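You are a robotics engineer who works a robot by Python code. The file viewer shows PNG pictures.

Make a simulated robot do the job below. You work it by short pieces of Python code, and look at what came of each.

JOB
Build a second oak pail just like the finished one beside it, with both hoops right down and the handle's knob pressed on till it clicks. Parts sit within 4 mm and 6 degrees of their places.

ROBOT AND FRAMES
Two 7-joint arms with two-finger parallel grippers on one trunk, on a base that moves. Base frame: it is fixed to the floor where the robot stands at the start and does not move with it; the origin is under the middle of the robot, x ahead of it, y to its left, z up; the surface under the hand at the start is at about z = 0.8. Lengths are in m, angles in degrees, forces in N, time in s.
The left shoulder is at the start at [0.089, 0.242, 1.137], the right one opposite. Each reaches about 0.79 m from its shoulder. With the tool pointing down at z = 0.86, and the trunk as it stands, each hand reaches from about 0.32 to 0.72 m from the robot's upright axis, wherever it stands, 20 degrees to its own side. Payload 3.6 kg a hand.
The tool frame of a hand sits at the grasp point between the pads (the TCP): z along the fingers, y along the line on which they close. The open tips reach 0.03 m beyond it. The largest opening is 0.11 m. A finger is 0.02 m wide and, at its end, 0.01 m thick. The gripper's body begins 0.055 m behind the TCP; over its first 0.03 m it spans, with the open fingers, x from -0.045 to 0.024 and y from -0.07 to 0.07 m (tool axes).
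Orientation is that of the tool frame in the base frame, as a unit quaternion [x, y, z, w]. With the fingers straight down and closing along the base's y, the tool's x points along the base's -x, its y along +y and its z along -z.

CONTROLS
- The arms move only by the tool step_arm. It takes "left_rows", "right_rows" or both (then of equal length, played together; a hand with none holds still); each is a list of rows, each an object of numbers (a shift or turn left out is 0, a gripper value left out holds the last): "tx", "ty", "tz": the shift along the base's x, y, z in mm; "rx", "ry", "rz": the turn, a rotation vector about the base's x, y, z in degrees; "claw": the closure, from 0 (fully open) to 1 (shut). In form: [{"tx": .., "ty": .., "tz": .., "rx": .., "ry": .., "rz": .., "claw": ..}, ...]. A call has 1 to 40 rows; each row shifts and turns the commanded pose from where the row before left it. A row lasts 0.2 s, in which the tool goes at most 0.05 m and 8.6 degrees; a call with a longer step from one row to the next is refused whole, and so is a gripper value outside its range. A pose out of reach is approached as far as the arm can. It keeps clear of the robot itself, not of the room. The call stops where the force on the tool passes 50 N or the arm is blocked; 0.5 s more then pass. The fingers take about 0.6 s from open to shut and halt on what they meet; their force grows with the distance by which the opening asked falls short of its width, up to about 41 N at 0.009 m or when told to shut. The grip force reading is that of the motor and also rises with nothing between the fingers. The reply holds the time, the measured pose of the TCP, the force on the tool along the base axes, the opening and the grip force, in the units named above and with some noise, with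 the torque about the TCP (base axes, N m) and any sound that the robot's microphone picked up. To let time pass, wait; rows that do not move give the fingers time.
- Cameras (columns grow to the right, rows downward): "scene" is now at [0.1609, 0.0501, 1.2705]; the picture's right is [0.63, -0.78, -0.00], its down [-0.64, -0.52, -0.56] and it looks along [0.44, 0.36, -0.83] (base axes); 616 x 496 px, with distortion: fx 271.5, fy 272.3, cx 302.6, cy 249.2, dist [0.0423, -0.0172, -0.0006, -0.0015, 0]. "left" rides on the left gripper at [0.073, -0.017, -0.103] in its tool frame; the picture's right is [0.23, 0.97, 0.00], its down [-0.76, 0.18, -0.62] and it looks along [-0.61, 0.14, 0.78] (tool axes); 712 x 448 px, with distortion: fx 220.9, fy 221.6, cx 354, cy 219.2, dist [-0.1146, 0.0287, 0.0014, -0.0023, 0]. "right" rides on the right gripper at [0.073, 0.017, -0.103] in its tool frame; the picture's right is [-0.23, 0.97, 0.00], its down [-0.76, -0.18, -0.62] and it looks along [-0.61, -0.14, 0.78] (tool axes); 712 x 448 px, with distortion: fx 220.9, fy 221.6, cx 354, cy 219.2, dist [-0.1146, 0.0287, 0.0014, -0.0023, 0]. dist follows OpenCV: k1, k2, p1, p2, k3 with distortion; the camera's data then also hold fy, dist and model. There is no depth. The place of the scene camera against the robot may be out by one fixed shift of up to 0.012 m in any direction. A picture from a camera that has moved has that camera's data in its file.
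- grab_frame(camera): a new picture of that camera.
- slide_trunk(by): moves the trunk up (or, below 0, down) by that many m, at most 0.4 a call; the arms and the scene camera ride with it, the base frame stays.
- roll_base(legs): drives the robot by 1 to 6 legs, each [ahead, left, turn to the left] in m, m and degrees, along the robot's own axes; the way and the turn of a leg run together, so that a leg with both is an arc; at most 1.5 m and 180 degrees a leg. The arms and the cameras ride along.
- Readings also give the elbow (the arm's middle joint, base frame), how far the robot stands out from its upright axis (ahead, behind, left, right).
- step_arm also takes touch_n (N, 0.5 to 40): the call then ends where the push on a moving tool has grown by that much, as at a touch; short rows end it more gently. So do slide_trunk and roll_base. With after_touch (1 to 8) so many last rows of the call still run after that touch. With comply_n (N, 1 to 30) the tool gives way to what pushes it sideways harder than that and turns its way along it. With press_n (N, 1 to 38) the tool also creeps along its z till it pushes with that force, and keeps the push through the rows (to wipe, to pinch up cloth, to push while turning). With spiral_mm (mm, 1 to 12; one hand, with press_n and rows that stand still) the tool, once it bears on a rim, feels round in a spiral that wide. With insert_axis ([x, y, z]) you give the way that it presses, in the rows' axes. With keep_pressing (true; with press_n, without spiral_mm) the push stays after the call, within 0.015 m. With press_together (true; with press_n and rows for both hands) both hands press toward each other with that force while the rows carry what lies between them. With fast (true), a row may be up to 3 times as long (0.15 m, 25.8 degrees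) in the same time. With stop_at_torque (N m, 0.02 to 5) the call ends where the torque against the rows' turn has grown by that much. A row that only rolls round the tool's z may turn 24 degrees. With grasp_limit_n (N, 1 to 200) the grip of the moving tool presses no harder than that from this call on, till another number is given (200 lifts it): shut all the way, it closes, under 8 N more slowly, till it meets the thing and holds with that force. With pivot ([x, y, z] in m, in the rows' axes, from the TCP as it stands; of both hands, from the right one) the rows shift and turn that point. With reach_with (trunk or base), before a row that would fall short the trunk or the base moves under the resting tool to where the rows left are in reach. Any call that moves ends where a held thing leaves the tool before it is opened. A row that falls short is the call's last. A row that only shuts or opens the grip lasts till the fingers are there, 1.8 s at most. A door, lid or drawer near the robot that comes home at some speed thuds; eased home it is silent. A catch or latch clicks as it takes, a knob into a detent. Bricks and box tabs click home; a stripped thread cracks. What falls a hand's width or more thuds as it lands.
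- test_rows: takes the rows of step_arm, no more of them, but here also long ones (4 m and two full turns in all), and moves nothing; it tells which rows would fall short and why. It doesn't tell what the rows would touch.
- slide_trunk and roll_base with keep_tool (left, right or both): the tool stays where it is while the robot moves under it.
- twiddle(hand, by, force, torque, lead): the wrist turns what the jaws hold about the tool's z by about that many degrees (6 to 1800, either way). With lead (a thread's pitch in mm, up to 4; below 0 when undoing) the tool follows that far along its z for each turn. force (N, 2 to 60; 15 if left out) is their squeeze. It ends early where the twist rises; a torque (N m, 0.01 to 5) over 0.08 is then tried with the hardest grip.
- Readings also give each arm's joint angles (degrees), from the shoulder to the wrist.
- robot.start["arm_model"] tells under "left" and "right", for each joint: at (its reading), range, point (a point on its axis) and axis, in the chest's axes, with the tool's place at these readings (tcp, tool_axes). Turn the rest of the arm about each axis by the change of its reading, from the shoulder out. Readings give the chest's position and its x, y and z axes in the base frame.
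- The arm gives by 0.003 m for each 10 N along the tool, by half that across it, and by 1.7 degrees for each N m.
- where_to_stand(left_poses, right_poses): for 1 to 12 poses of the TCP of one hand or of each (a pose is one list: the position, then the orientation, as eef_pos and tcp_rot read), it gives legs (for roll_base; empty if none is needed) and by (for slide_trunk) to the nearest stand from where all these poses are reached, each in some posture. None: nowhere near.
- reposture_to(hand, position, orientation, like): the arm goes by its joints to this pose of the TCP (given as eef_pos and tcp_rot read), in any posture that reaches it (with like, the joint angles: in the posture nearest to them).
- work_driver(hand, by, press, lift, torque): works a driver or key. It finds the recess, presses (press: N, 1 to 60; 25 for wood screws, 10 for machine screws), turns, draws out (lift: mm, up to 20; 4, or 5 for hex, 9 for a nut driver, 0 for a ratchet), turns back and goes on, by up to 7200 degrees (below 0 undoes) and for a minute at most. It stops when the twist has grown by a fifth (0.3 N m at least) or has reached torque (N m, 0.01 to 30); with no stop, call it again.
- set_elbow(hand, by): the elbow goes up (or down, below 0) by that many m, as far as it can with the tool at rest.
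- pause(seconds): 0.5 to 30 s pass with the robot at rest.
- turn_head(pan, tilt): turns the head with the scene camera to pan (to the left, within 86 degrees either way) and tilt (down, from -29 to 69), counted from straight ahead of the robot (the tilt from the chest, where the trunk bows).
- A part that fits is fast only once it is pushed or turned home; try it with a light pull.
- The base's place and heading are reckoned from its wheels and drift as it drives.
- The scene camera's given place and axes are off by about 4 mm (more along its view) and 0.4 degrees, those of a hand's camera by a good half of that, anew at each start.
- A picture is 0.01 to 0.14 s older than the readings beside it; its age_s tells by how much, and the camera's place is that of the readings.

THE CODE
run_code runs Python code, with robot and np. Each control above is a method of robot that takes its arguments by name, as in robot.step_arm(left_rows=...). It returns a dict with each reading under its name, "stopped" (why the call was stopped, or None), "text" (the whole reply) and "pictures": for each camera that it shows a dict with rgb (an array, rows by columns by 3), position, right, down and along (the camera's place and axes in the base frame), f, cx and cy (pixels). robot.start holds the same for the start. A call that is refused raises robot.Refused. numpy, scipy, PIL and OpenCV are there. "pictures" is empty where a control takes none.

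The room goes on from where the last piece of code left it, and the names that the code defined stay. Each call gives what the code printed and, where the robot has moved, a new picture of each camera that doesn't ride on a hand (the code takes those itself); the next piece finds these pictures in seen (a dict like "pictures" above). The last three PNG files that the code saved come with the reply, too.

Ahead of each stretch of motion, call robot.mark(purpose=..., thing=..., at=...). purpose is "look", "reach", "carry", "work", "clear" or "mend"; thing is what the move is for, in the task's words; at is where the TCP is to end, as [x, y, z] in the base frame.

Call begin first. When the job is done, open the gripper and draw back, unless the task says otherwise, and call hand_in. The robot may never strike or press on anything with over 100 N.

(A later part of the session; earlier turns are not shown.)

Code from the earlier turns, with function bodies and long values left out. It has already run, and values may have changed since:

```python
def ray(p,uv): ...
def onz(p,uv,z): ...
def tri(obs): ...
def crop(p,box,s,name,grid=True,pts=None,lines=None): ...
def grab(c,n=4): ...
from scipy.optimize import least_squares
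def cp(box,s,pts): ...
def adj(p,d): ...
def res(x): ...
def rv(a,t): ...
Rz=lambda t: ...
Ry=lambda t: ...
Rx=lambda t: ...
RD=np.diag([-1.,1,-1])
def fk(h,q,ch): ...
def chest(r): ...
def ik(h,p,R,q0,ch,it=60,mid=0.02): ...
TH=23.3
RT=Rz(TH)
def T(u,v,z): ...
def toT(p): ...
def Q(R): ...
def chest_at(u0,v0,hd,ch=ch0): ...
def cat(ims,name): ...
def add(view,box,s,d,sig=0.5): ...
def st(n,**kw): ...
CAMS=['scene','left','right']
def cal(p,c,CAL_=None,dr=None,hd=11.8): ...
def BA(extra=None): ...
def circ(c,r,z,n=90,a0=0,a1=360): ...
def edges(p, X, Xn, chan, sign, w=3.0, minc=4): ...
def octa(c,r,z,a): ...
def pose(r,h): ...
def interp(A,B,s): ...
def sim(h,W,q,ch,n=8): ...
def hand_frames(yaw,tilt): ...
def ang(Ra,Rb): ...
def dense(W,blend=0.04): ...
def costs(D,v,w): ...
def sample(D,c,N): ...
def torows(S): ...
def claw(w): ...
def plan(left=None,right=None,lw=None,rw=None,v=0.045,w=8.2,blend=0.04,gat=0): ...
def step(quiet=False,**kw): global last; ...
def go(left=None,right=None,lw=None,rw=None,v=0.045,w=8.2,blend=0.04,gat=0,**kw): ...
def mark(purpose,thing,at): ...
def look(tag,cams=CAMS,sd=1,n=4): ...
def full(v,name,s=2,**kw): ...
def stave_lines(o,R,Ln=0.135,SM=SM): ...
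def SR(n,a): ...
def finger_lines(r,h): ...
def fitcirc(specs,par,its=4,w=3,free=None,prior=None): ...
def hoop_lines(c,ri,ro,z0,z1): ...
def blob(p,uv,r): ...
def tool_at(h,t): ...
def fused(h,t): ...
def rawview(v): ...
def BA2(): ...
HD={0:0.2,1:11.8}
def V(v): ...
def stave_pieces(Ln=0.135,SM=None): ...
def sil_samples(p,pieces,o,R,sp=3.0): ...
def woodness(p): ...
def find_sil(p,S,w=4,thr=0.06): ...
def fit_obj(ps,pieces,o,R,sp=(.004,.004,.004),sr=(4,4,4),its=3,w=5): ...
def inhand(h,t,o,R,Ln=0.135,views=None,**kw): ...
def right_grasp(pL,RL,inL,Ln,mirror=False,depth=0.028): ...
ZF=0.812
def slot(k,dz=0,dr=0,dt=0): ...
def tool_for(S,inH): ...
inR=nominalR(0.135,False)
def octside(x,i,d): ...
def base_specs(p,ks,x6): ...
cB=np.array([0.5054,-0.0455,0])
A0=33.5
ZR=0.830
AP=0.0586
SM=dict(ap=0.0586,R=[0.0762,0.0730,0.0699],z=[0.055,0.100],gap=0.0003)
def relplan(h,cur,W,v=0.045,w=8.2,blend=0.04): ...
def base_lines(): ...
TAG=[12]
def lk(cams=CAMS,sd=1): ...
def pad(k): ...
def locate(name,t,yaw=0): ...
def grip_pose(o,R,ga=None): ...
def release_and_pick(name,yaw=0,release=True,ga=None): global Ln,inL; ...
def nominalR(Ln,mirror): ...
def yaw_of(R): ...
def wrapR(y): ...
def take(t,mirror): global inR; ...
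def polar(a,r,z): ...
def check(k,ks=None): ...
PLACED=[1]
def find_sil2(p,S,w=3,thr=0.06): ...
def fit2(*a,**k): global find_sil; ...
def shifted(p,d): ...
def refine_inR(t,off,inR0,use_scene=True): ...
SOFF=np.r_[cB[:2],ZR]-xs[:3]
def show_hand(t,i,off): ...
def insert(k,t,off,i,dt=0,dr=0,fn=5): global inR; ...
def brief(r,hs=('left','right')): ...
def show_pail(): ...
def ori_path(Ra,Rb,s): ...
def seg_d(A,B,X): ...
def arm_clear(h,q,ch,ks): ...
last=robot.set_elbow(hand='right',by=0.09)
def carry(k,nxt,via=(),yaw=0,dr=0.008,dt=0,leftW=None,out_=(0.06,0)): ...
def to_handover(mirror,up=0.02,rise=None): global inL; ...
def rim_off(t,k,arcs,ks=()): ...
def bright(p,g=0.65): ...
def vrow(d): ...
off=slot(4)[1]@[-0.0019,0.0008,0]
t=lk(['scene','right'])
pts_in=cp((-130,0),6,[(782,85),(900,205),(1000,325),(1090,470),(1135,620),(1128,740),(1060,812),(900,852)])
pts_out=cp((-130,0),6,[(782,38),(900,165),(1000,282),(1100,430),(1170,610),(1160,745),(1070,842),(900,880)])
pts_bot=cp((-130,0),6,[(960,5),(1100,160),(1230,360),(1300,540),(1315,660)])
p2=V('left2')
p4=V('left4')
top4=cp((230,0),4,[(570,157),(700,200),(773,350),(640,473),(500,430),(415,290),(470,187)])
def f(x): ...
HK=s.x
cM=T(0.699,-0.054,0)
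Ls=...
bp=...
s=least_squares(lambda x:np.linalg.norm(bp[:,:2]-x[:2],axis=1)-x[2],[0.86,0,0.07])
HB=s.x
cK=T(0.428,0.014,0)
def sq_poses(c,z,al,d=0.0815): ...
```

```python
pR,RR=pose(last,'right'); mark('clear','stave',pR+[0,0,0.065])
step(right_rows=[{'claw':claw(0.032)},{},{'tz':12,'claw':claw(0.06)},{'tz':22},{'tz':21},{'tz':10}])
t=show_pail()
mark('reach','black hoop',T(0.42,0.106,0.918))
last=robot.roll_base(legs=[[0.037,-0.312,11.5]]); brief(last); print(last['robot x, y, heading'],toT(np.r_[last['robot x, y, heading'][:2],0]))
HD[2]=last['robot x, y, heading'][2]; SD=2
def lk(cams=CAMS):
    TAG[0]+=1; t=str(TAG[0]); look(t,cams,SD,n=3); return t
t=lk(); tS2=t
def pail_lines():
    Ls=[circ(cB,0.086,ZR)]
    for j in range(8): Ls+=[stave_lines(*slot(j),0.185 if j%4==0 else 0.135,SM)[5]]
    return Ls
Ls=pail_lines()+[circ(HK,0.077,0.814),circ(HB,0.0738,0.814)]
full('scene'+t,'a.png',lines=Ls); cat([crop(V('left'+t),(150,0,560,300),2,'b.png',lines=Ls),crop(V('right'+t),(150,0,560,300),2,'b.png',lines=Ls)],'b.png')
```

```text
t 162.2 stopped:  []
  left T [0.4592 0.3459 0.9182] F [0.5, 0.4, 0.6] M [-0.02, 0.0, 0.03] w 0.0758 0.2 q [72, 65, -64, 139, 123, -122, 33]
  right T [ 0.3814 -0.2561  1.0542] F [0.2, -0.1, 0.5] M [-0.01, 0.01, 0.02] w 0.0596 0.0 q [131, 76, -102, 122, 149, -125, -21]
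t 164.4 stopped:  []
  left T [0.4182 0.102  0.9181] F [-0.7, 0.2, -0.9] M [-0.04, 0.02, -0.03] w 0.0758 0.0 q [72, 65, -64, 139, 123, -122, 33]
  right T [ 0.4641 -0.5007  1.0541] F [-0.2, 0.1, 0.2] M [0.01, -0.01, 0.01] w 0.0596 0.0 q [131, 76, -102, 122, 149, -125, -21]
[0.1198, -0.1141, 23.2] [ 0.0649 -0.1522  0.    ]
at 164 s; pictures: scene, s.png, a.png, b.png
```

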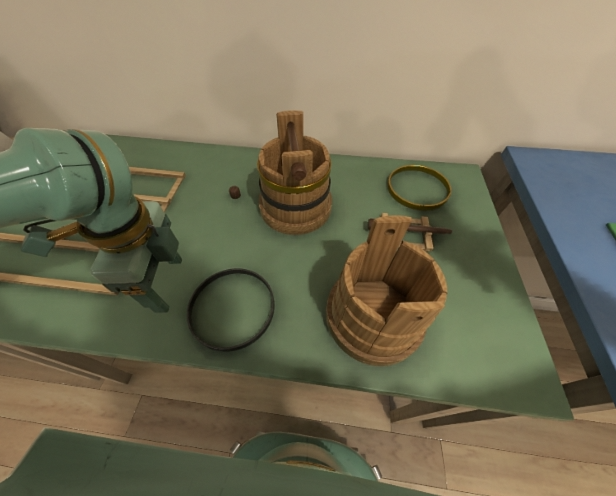

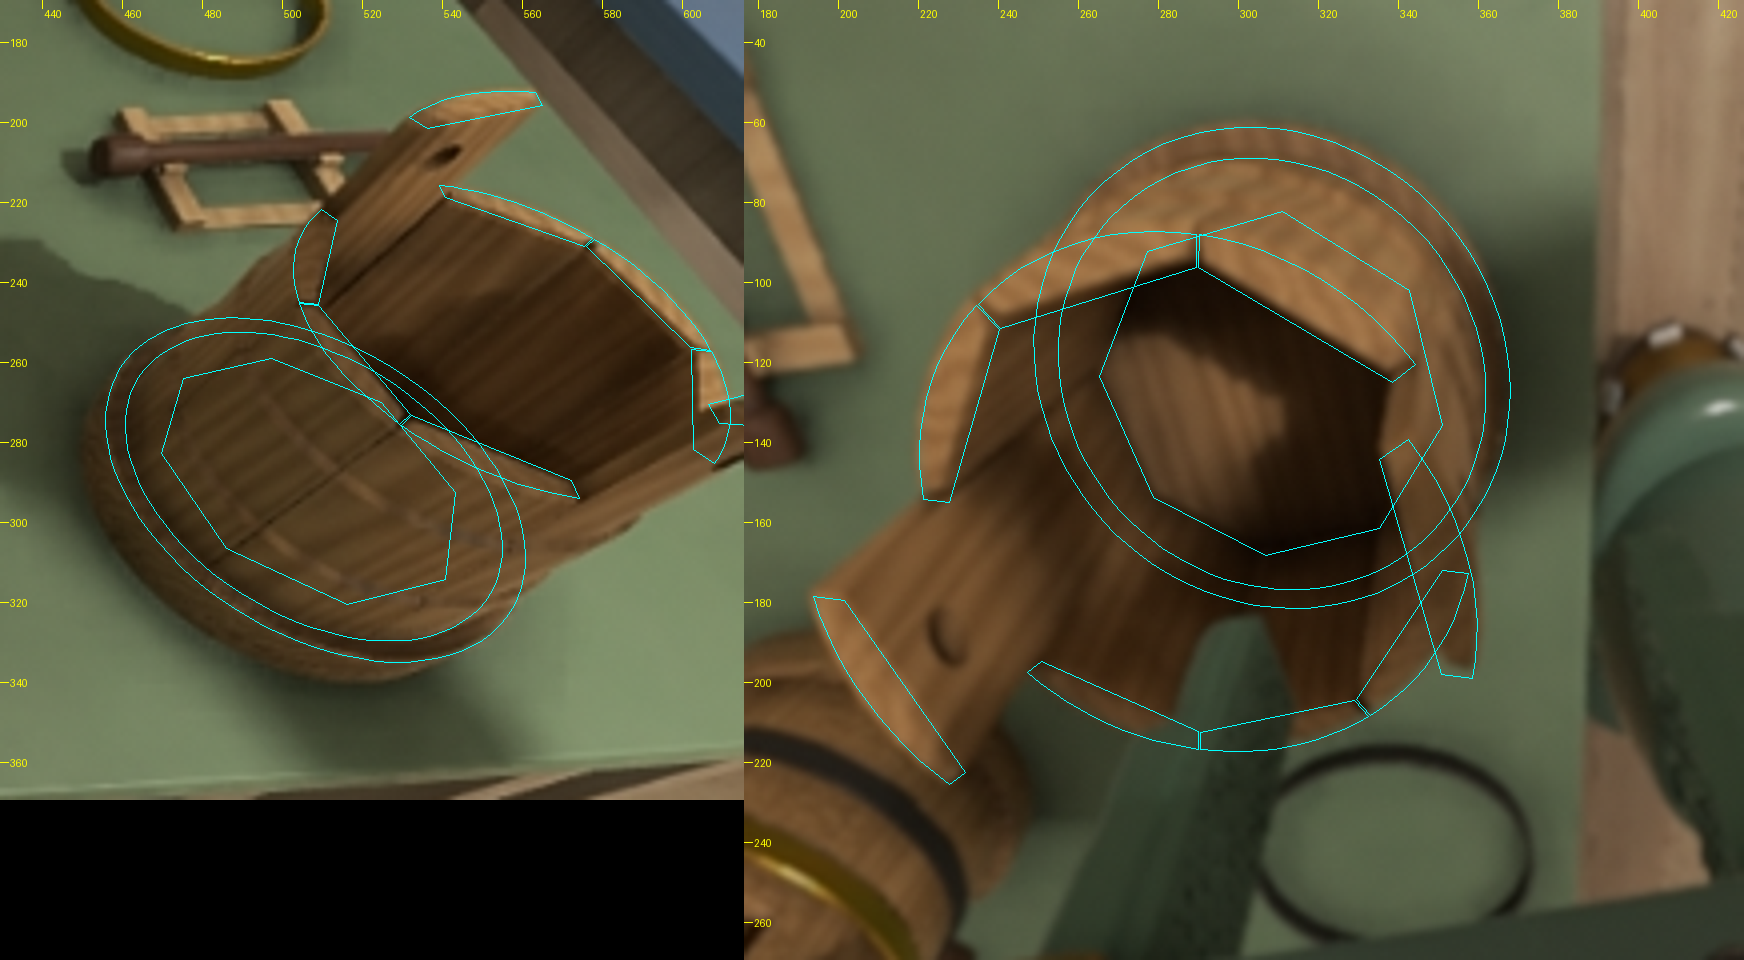

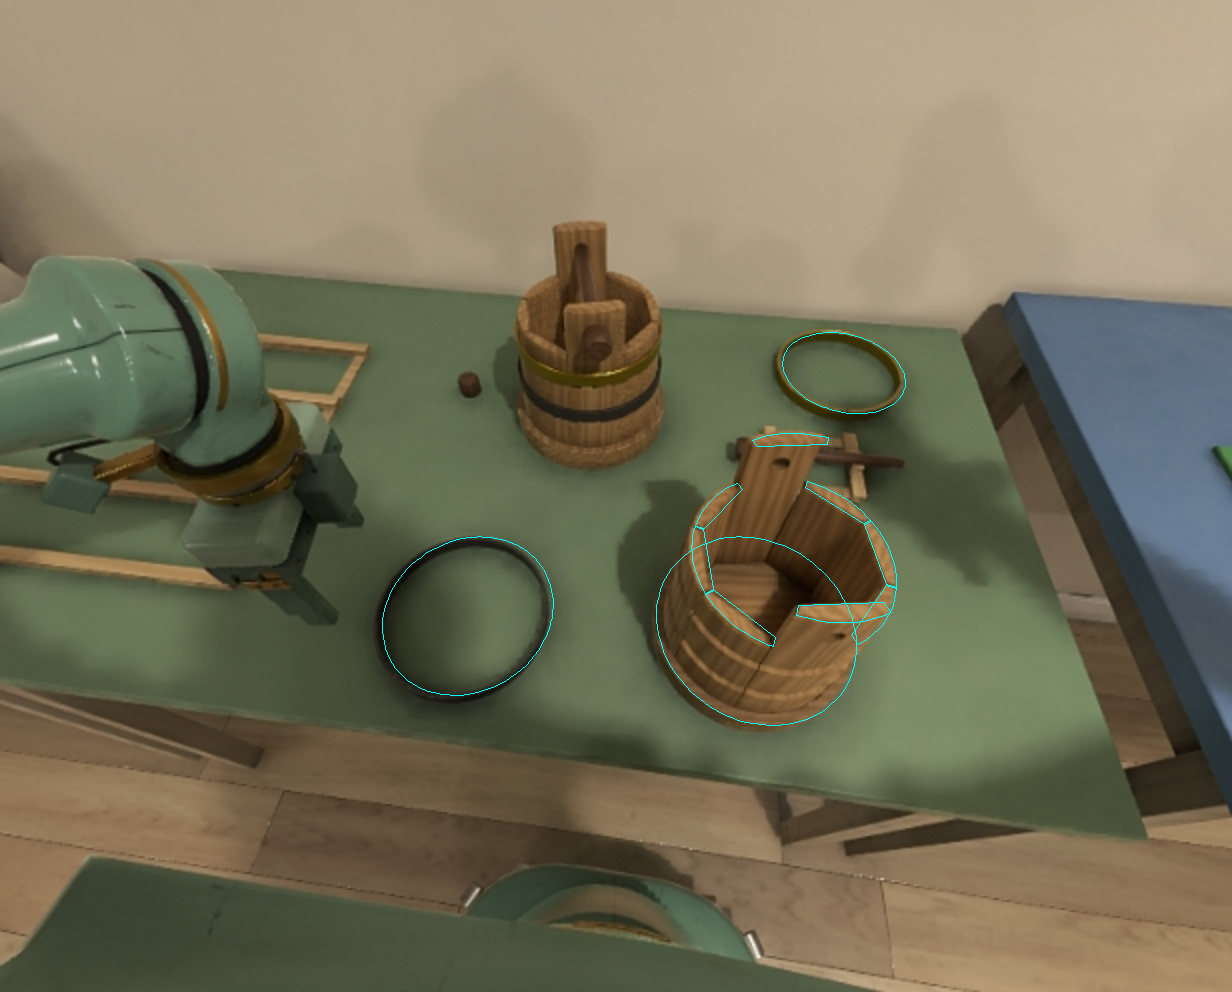

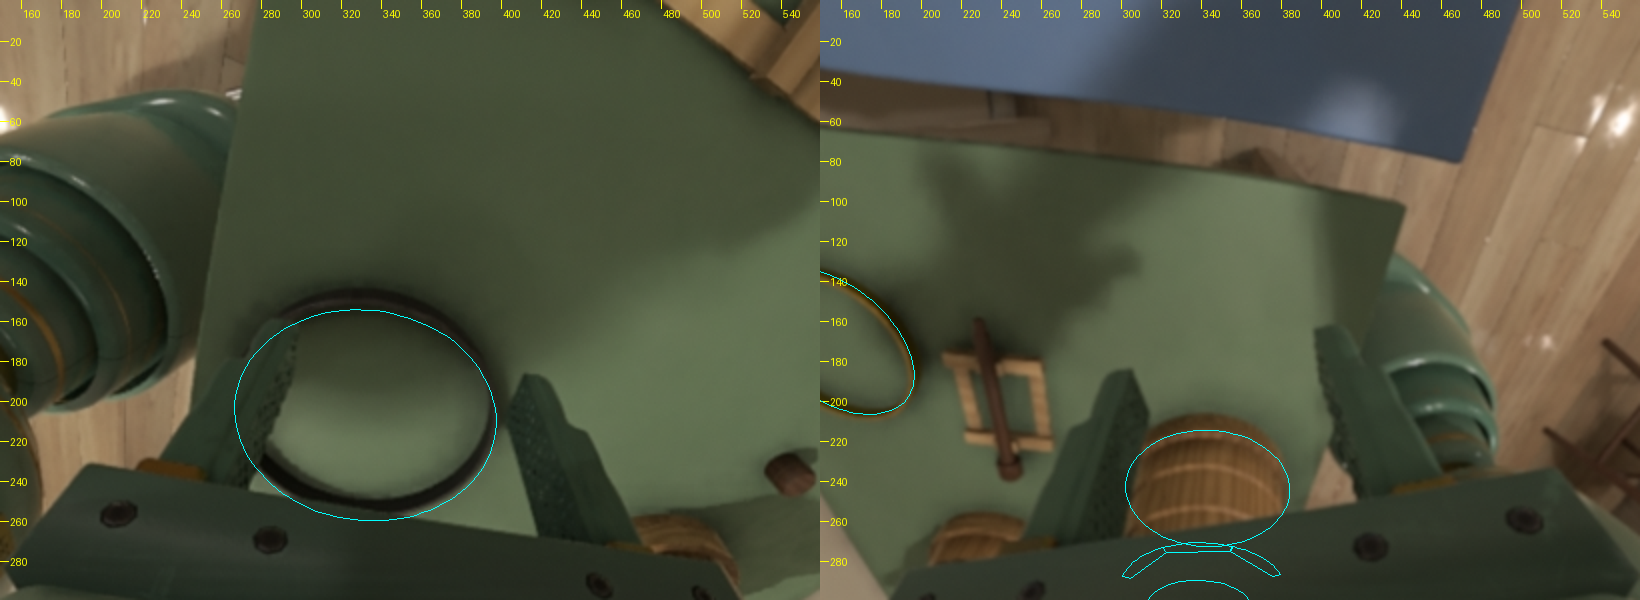

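```python
def fit_hoop(ps,c,ri,ro,z0,z1,free=(0,1),w=5,mask=None):
    # outline of a dark hoop against the table: outer and inner silhouettes
    S=[]
    for p in ps:
        d=p['position'][:2]-c[:2]; D=np.linalg.norm(d); az=np.degrees(np.arctan2(d[1],d[0]))
        for a0 in range(0,360,20):
            if mask and not mask(p,a0+10): continue
            facing=D*np.cos(np.radians(a0+10-az))>ro
            S.append((p,lambda x,dd,a0=a0,f=facing:circ(x,x[3]+dd,x[4] if f else x[5],6,a0+1,a0+19),[0,1,0],1))
            S.append((p,lambda x,dd,a0=a0,f=facing:circ(x,x[2]+dd,x[5] if f else x[4],6,a0+1,a0+19),[0,1,0],-1))
    return fitcirc(S,[c[0],c[1],ri,ro,z0,z1],w=w,free=list(free))
for ps in [[V('left'+t)],[shifted(V('scene'+t),SOFF)]]:
    x,m,n=fit_hoop(ps,T(0.428,0.019,0),0.075,0.078,0.80,0.814,w=3); print(toT([x[0],x[1],0]),m,n)
cK=T(0.4275,0.0195,0); AL=TH+65
Lh,Rh=sq_poses(cK,0.862,AL,0.089)
pR,RR=pose(last,'right')
RW=[(T(0.42,-0.20,1.065),interp((0,RR),(0,Rh[1]),0.6)[1]),(np.r_[Rh[0][:2],1.04],Rh[1]),Rh]
k=plan([Lh],RW,lw=0.06,v=0.04); print(robot.test_rows(**k)['text'])
mark('reach','black hoop',Rh[0]); step(**k)
t=lk()
for ps in [[V('left'+t)],[V('right'+t)]]:
    x,m,n=fit_hoop(ps,cK,0.075,0.078,0.80,0.814,w=4); print(toT([x[0],x[1],0]),m,n)
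Ls=[circ(cK,0.075,0.814),circ(cK,0.078,0.814),circ(cK,0.078,0.80)]
cat([crop(bright(V('left'+t)),(240,90,470,280),4,'b.png',lines=Ls),crop(bright(V('right'+t)),(240,90,470,280),4,'b.png',lines=Ls)],'b.png')
```

```text
[0.4253 0.0199 0.    ] 0.311762762600669 163
[0.4264 0.0201 0.    ] 0.19832824171687374 208
every row is in reach
t 168.3 stopped:  []
  left T [0.4648 0.1025 0.8626] F [0.1, 0.9, -0.6] M [0.01, 0.02, 0.0] w 0.0597 0.0 q [60, 58, -60, 126, 111, -121, -12]
  right T [ 0.3896 -0.0645  0.861 ] F [-0.2, -0.3, -0.2] M [0.0, 0.0, 0.0] w 0.0596 0.0 q [118, -13, -118, 104, 118, -65, 63]
[0.4246 0.0203 0.    ] 0.5476901687488087 57
[0.4277 0.0193 0.    ] 0.5747212354498267 59
at 168 s; pictures: scene, b.png
```

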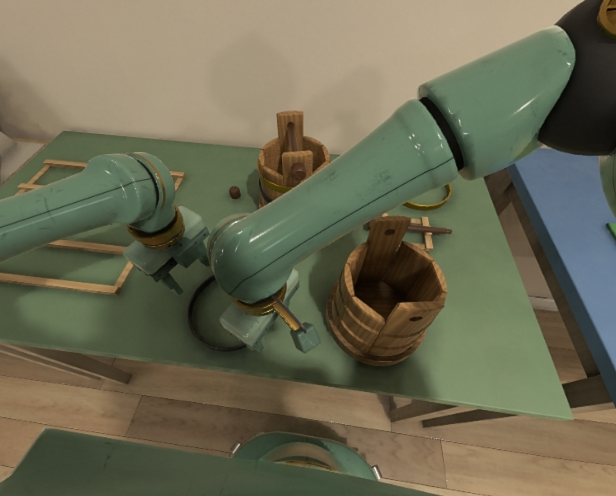

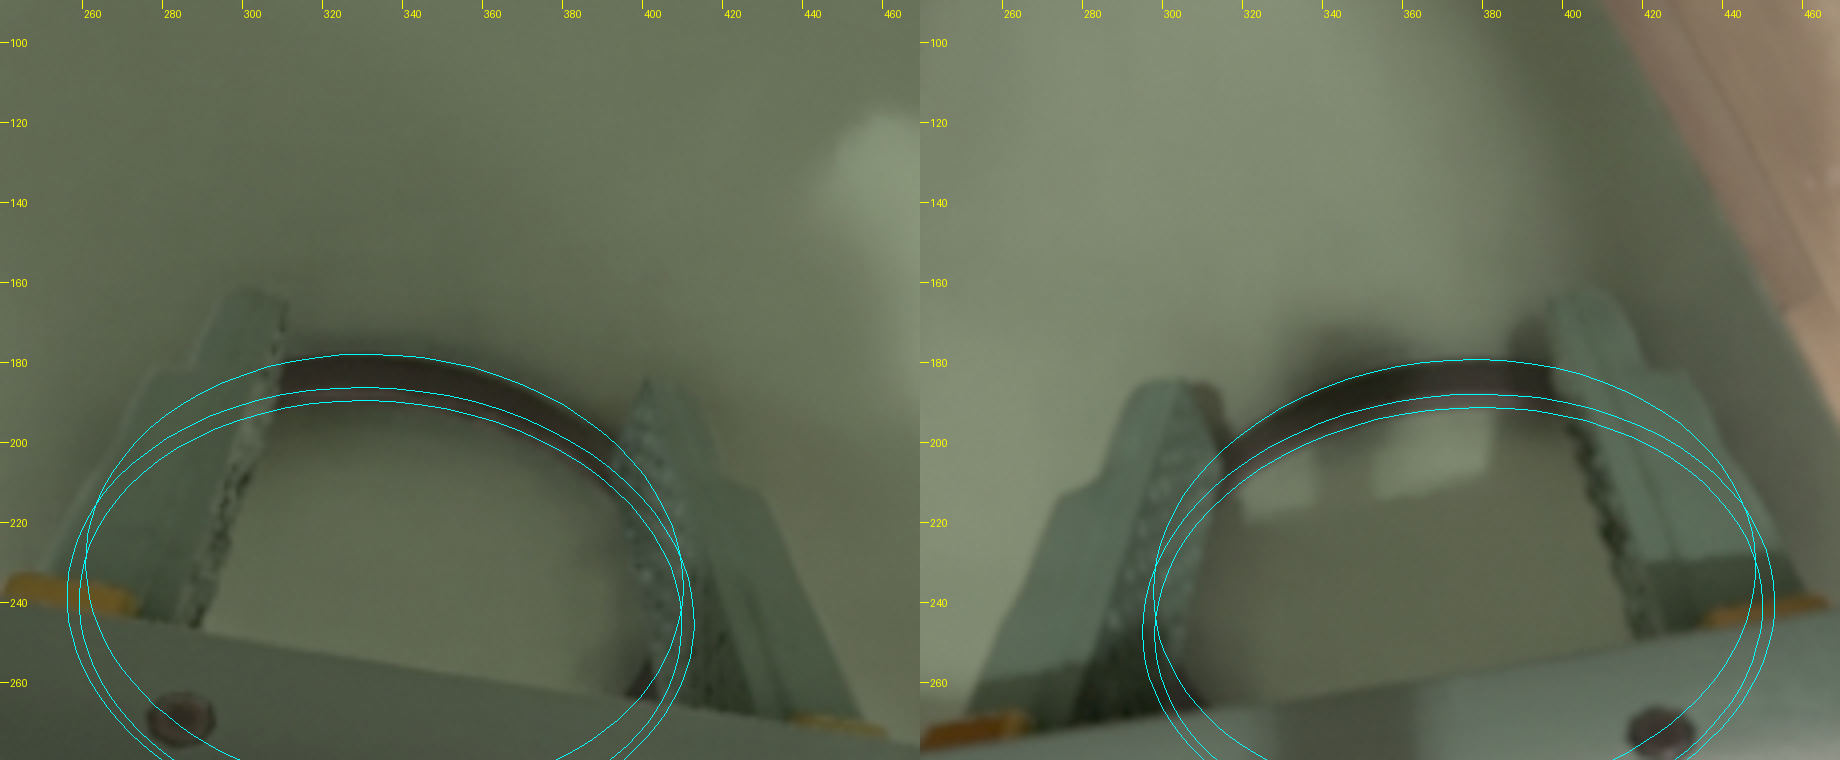

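```python
cK=T(0.4262,0.0198,0)
L1,R1=sq_poses(cK,0.8325,AL,0.0855); L2,R2=sq_poses(cK,0.8325,AL,0.082)
q2=ik('right',*R2,last['right_joint angles'],chest(last),mid=0)[0]; cl=arm_clear('right',q2,chest(last),range(8)); print(cl,q2)
assert cl[0]>0.085
kl=relplan('left',fused('left',t),[L1,L2],v=0.008,blend=0.003); kr=relplan('right',fused('right',t),[R1,R2],v=0.008,blend=0.003)
mark('reach','black hoop',R2[0])
step(**pad(dict(left_rows=kl,right_rows=kr)),touch_n=6)
step(left_rows=[{}]*4,right_rows=[{}]*4,press_n=12,press_together=True)
print(last['text'])
t=lk(); print(np.linalg.norm(fused('left',t)[0]-fused('right',t)[0]),toT(fused('left',t)[0]),toT(fused('right',t)[0]))
Ls=[circ(cK,0.075,0.814),circ(cK,0.078,0.814),circ(cK,0.078,0.80)]
cat([crop(bright(V('left'+t)),(240,120,470,280),4,'b.png'),crop(bright(V('right'+t)),(240,120,470,280),4,'b.png')],'b.png')
```

```text
(np.float64(0.125), array([ 0.444, -0.287,  1.187])) [ 113.3017  -15.1031 -121.092   100.2445  114.6931  -63.909    62.1163]
t 170.4 stopped:  []
  left T [0.4617 0.0957 0.8332] F [-0.7, 2.6, 0.5] M [0.03, 0.09, -0.08] w 0.0598 1.0 q [55, 56, -60, 125, 104, -118, -14]
  right T [ 0.3921 -0.0533  0.8334] F [0.9, -3.3, 0.7] M [-0.04, -0.05, -0.13] w 0.0599 0.3 q [110, -13, -118, 100, 113, -69, 65]
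t 171.5 stopped:  ['left_mean force: [-0.26, 9.45, -0.62]', 'right_mean force: [0.5, -9.58, 0.43]']
  left T [0.4613 0.0958 0.8333] F [-0.6, 12.1, 1.0] M [0.19, 0.03, -0.07] w 0.0598 0.8 q [55, 56, -60, 125, 104, -118, -14]
  right T [ 0.3922 -0.0531  0.8332] F [1.0, -11.9, 1.7] M [-0.22, -0.02, -0.02] w 0.06 0.8 q [110, -13, -118, 100, 113, -70, 64]
t: 171.5
left_eef_pos: [0.3858, 0.2705, 0.8333]
left_tcp_rot: [0.718, 0.696, 0.002, -0.003]
left_ft_force: [-0.6, 12.1, 1.0]
left_mean force: [-0.26, 9.45, -0.62]
left_torque: [0.19, 0.03, -0.07]
left_grip_width: 0.0598
left_gripper_force: 0.8
left_joint angles: [55.4, 55.5, -60.4, 125.2, 104.3, -118.2, -13.5]
left_elbow: [0.1427, 0.4262, 1.0087]
right_eef_pos: [0.3812, 0.1064, 0.8332]
right_tcp_rot: [-0.697, 0.717, -0.003, -0.002]
right_ft_force: [1.0, -11.9, 1.7]
right_mean force: [0.5, -9.58, 0.43]
right_torque: [-0.22, -0.02, -0.02]
right_grip_width: 0.06
right_gripper_force: 0.8
right_joint angles: [109.7, -13.4, -118.2, 99.9, 113.3, -69.5, 64.2]
right_elbow: [0.5315, -0.0935, 1.1703]
left joints allow a turn about the tool's z of: [170.0, -190.0]
right joints allow a turn about the tool's z of: [120.0, -250.0]
trunk travel left (down, up): [-0.254, 0.509]
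robot x, y, heading: [0.1196, -0.1137, 23.2]
stands out: [0.457, 0.312, 0.556, 0.306]
chest position: [0.1828, -0.0862, 1.1419]
chest axes: [[0.9005, 0.3906, -0.1908], [-0.398, 0.9174, -0.0002], [0.175, 0.0762, 0.9816]]
head pan, tilt: [8.0, 55.1]
0.1632365484062623 [0.4608 0.0949 0.8326] [ 0.3919 -0.053   0.8332]
at 172 s; pictures: scene, b.png
```

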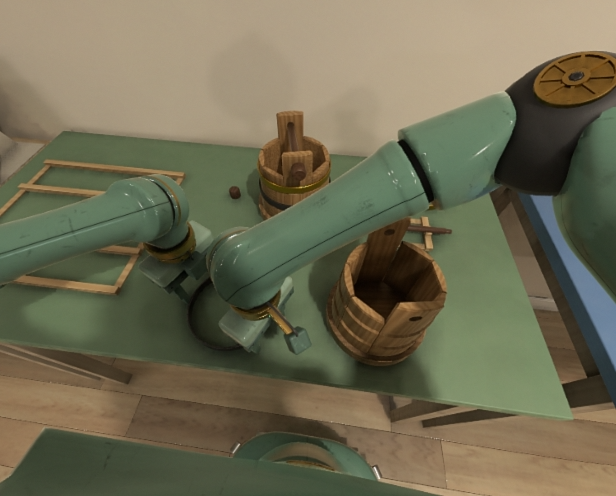

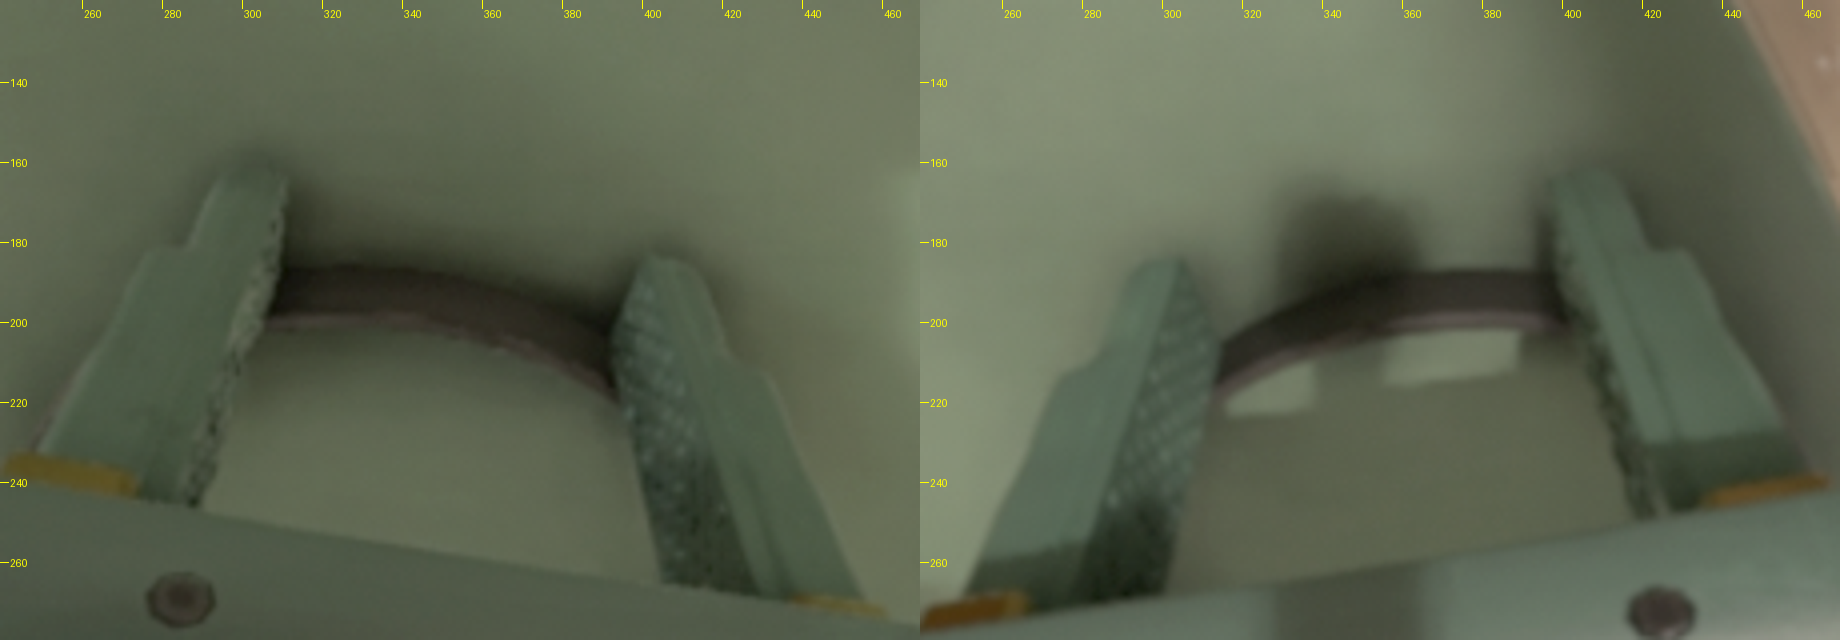

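```python
def mid_pose(t=None):
    (pl,Rl),(pr,Rr)=(fused('left',t),fused('right',t)) if t else (pose(last,'left'),pose(last,'right'))
    d=pl-pr; return (pl+pr)/2,np.degrees(np.arctan2(d[1],d[0])),d/2
def both(W,t=None,v=0.02,w=3,blend=0.04,press=12,**kw):
    m,al,h=mid_pose(t)
    rows=relplan('x',(m,Rz(al)),[(np.array(p),Rz(a)) for p,a in W],v=v,w=w,blend=blend)
    k=dict(left_rows=rows,right_rows=[dict(r) for r in rows],pivot=[float(x) for x in h])
    try: tx=robot.test_rows(**k)['text']
    except Exception as e: tx='every? '+str(e)
    print(len(rows),tx); assert tx.startswith('every')
    r=step(**k,press_n=press,press_together=True,**kw)
    m,al,h=mid_pose(); print('mid',toT(m),al-TH,2*np.linalg.norm(h),h[2]*2); return r
m,al,h=mid_pose(t)
mark('carry','black hoop',m+[0,0,0.03]-h)
both([(m+[0,0,0.03],al+2)],t,v=0.01)
t=lk()
cat([crop(bright(V('left'+t)),(240,120,470,280),4,'b.png'),crop(bright(V('right'+t)),(240,120,470,280),4,'b.png')],'b.png')
```

```text
5 every row is in reach
t 173.0 stopped:  []
  left T [0.4583 0.095  0.8611] F [-1.1, 11.5, -1.3] M [0.23, 0.01, -0.1] w 0.0603 2.0 q [60, 57, -61, 128, 111, -121, -8]
  right T [ 0.3947 -0.0546  0.8607] F [1.6, -12.6, -1.1] M [-0.19, -0.03, -0.06] w 0.0598 1.4 q [113, -12, -115, 102, 117, -72, 62]
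mid [0.4265 0.0202 0.8609] 66.94681106205307 0.1625019999876925 0.00039999999999995595
at 173 s; pictures: scene, b.png
```

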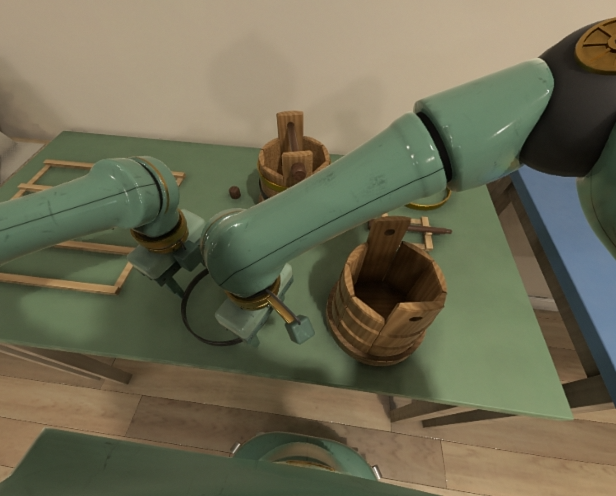

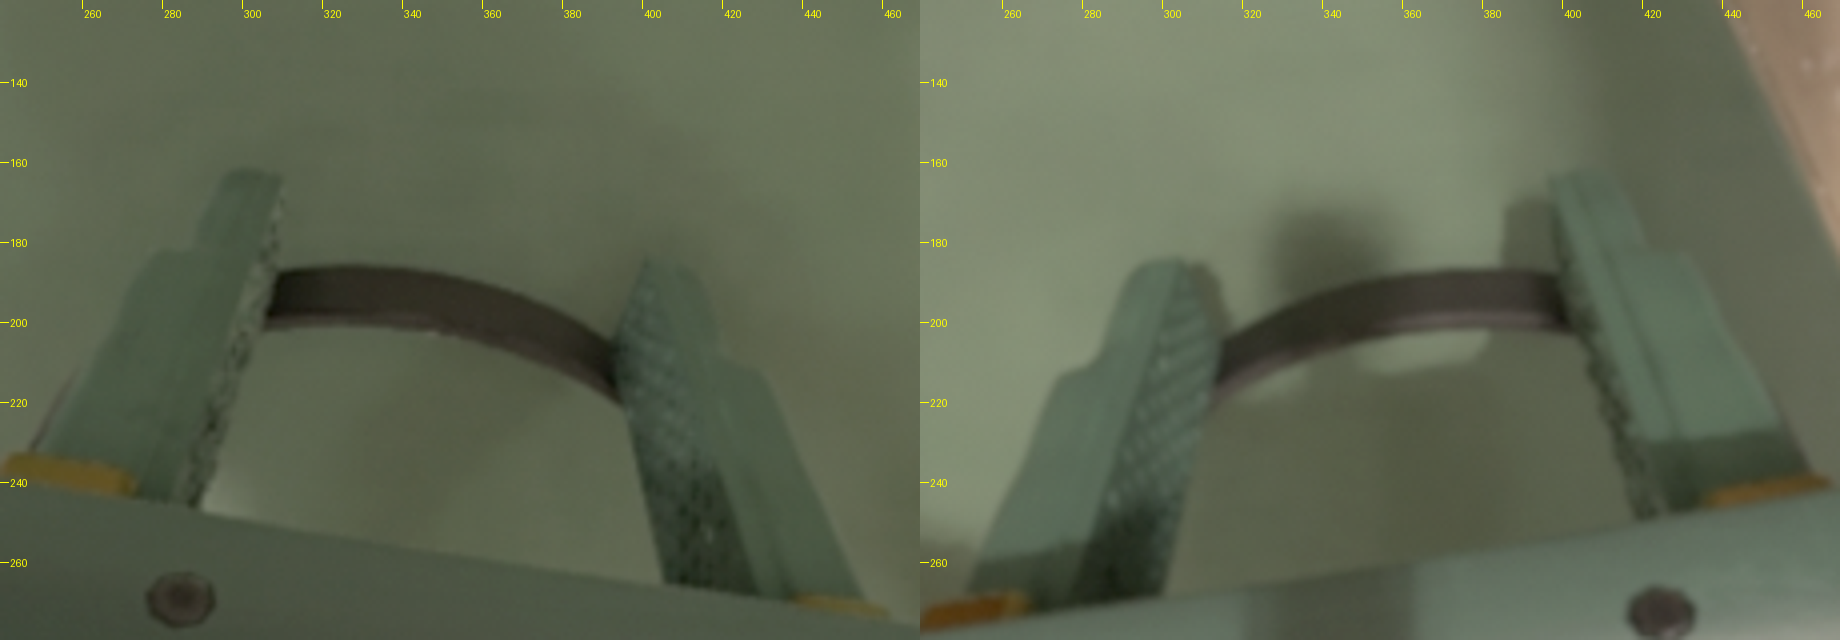

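```python
def top_edge(x,j,d):
    a=x[2]+45*j; n=Rz(a)@[1,0,0.]; tt=Rz(a)@[0,1.,0]; z=ZF+(0.185 if j%4==0 else 0.135)+x[3]
    return np.array([[x[0],x[1],z]+n*(AP+d)+tt*s for s in np.linspace(-0.02,0.02,10)])
def top_arc(x,j,d,r=0.0699,dz=-0.004):
    return circ(x,r+d,ZF+(0.185 if j%4==0 else 0.135)+dz+x[3],10,x[2]+45*j-18,x[2]+45*j+18)
ps=shifted(V('scene'+tS2),SOFF)
S=[(ps,lambda x,d,j=j:top_edge(x,j,d),[1,0,0],1) for j in (1,2,3,6,7)]+[(ps,lambda x,d,j=j:top_arc(x,j,d,0.068,-0.001),[3,-3,0],-1) for j in (6,7)]+[(ps,lambda x,d:circ(x,0.086+d,0.80+x[3],40,A0+80,A0+190),[3,-3,0],-1)]
x,m,n=fitcirc(S,[cB[0],cB[1],A0,0],free=[0,1,2]); print(toT([x[0],x[1],0]),x[2],m,n,toT(cB))
cB1=cB.copy(); cB=np.r_[x[:2],0]; A0=33.5+np.clip(x[2]-33.5,-0.5,0.5)
m,al,h=mid_pose(t)
mark('carry','black hoop',sq_poses(cB,1.043,A0+90)[1][0])
both([(T(0.435,0.0,1.052),TH+78),(np.r_[cB[:2],1.045],A0+90)],t,v=0.022,w=3,blend=0.06)
t=lk()
Ls=pail_lines()
cat([crop(bright(V('left'+t)),(240,90,470,280),4,'b.png',lines=Ls),crop(bright(V('right'+t)),(240,90,470,280),4,'b.png',lines=Ls)],'b.png')
crop(bright(shifted(V('scene'+t),SOFF)),(300,170,500,380),5,'a.png',lines=Ls)
```

```text
[ 0.4481 -0.2408  0.    ] 34.153277883471034 0.40987928661252443 109 [ 0.4462 -0.2417  0.    ]
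20 every row is in reach
t 177.5 stopped:  ['heard: thud']
  left T [ 0.4389 -0.1756  1.0484] F [0.5, -0.2, -0.3] M [0.01, -0.02, 0.01] w 0.0596 0.1 q [115, 9, -85, 108, 143, -114, 58]
  right T [ 0.4636 -0.3067  1.0458] F [0.1, 0.2, 0.0] M [0.02, 0.01, 0.03] w 0.0595 0.0 q [125, 43, -97, 124, 144, -107, 12]
mid [ 0.4513 -0.2412  1.0471] 100.66415090303016 0.13337679708255104 0.0025999999999999357
at 178 s; pictures: scene, b.png, a.png
```

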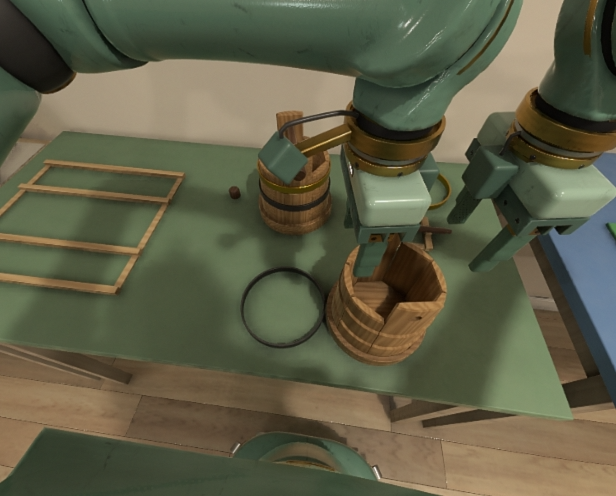

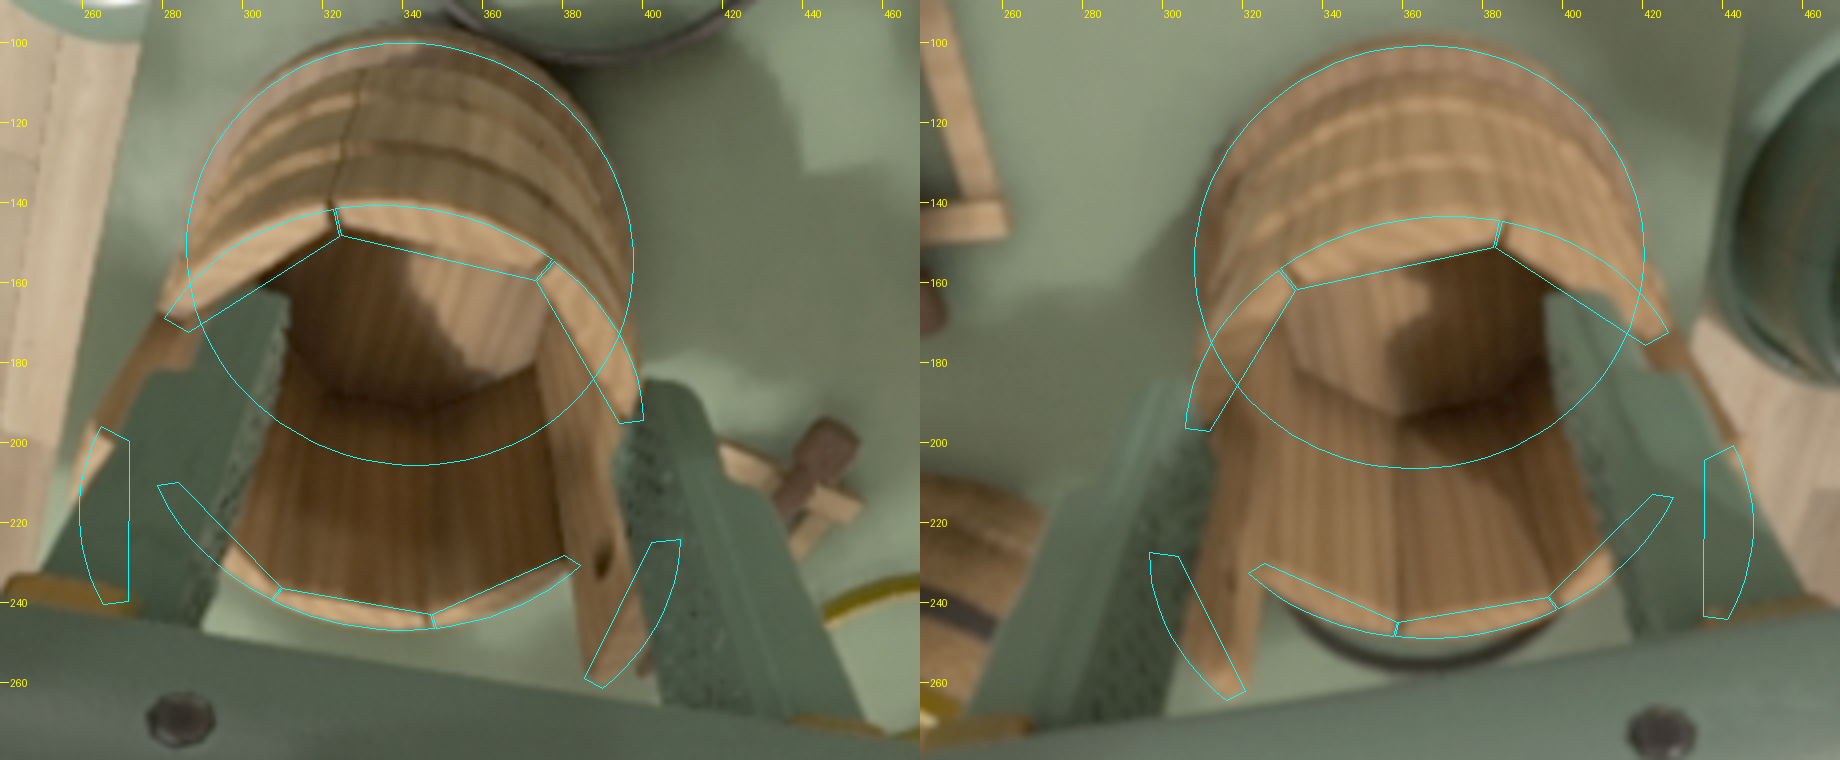

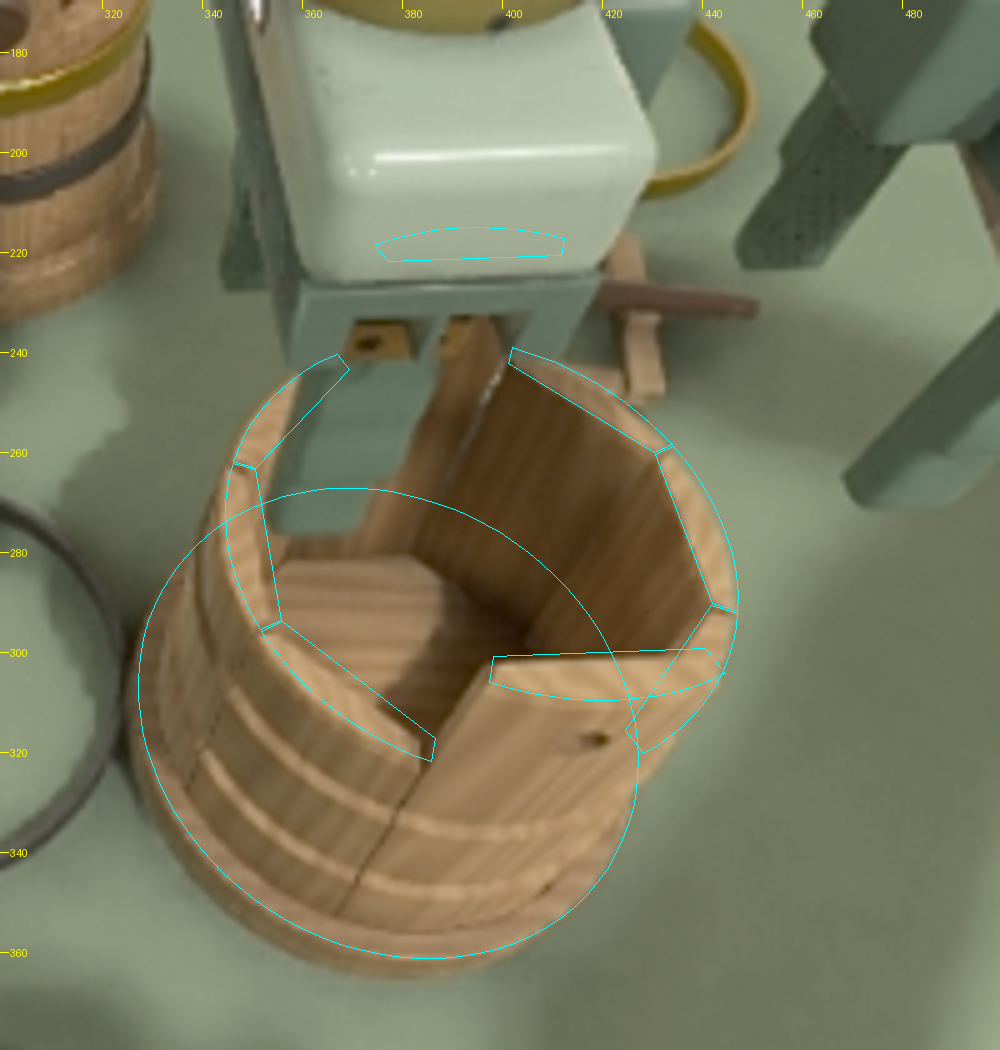

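```python
def fit_pail(p,js,arcs=(),free=(0,1,2)):
    S=[(p,lambda x,d,j=j:top_edge(x,j,d),[1,0,0],1) for j in js]+[(p,lambda x,d,a=a:circ(x,0.086+d,0.829+x[3],30,A0+a[0],A0+a[1]),[3,-3,0],-1) for a in arcs]
    x,m,n=fitcirc(S,[cB[0],cB[1],A0,0],free=list(free),w=4); print(toT([x[0],x[1],0]),x[2:],round(m,2),n); return x
xl=fit_pail(V('left'+t),(1,2,3,6),[(105,160)]); xr=fit_pail(V('right'+t),(2,5,6,7),[(215,320)])
fit_pail(V('left'+t),(1,2,3,6),[(105,160)],(0,1,2,3)); fit_pail(V('right'+t),(2,5,6,7),[(215,320)],(0,1,2,3))
ps=shifted(V('scene'+t),SOFF); c0=onz(ps,[(283,307)],0.807)[0]
x,m,n=fit_hoop([ps],c0,0.0748,0.0778,0.80,0.814,w=3); cK=np.r_[x[:2],0]; print('black',toT(cK),m,n)
ps2=shifted(V('scene'+tS2),SOFF)
x,m,n=fitcirc([(ps2,lambda x,d:circ(x,x[2]+d,0.814,40,-80,90),[3,0,-3],-1),(ps2,lambda x,d:circ(x,x[2]+d,0.80,40,110,260),[0,1,1],1)],[HB[0]-.002,HB[1]+.003,0.0745],w=3); print('brass',toT([x[0],x[1],0]),x[2],m,n); cBr=np.r_[x[:2],0]
a=V('scene'+tS2); dd=dict(a); dd['rgb']=np.clip(128+2*(ps['rgb'].astype(int)-a['rgb']),0,255).astype(np.uint8)
cat([crop(ps,(220,100,470,380),3,'a.png',lines=[circ(cK,0.0763,0.814),circ(cBr,0.073,0.814)]),crop(dd,(220,100,470,380),3,'a.png')],'a.png')
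full('left'+t,'b.png')
```

```text
[ 0.4469 -0.2385  0.    ] [34.7134  0.    ] 0.44 70
[ 0.4475 -0.2429  0.    ] [34.4041  0.    ] 0.49 70
[ 0.4471 -0.2377  0.    ] [35.2596  0.0037] 0.51 70
[ 0.4475 -0.243   0.    ] [34.3531  0.0003] 0.49 70
black [ 0.4443 -0.0732  0.    ] 0.1798436912968475 209
brass [ 0.8074 -0.354   0.    ] 0.07630813642262887 0.1046890409340836 80
at 178 s; pictures: a.png, b.png
```

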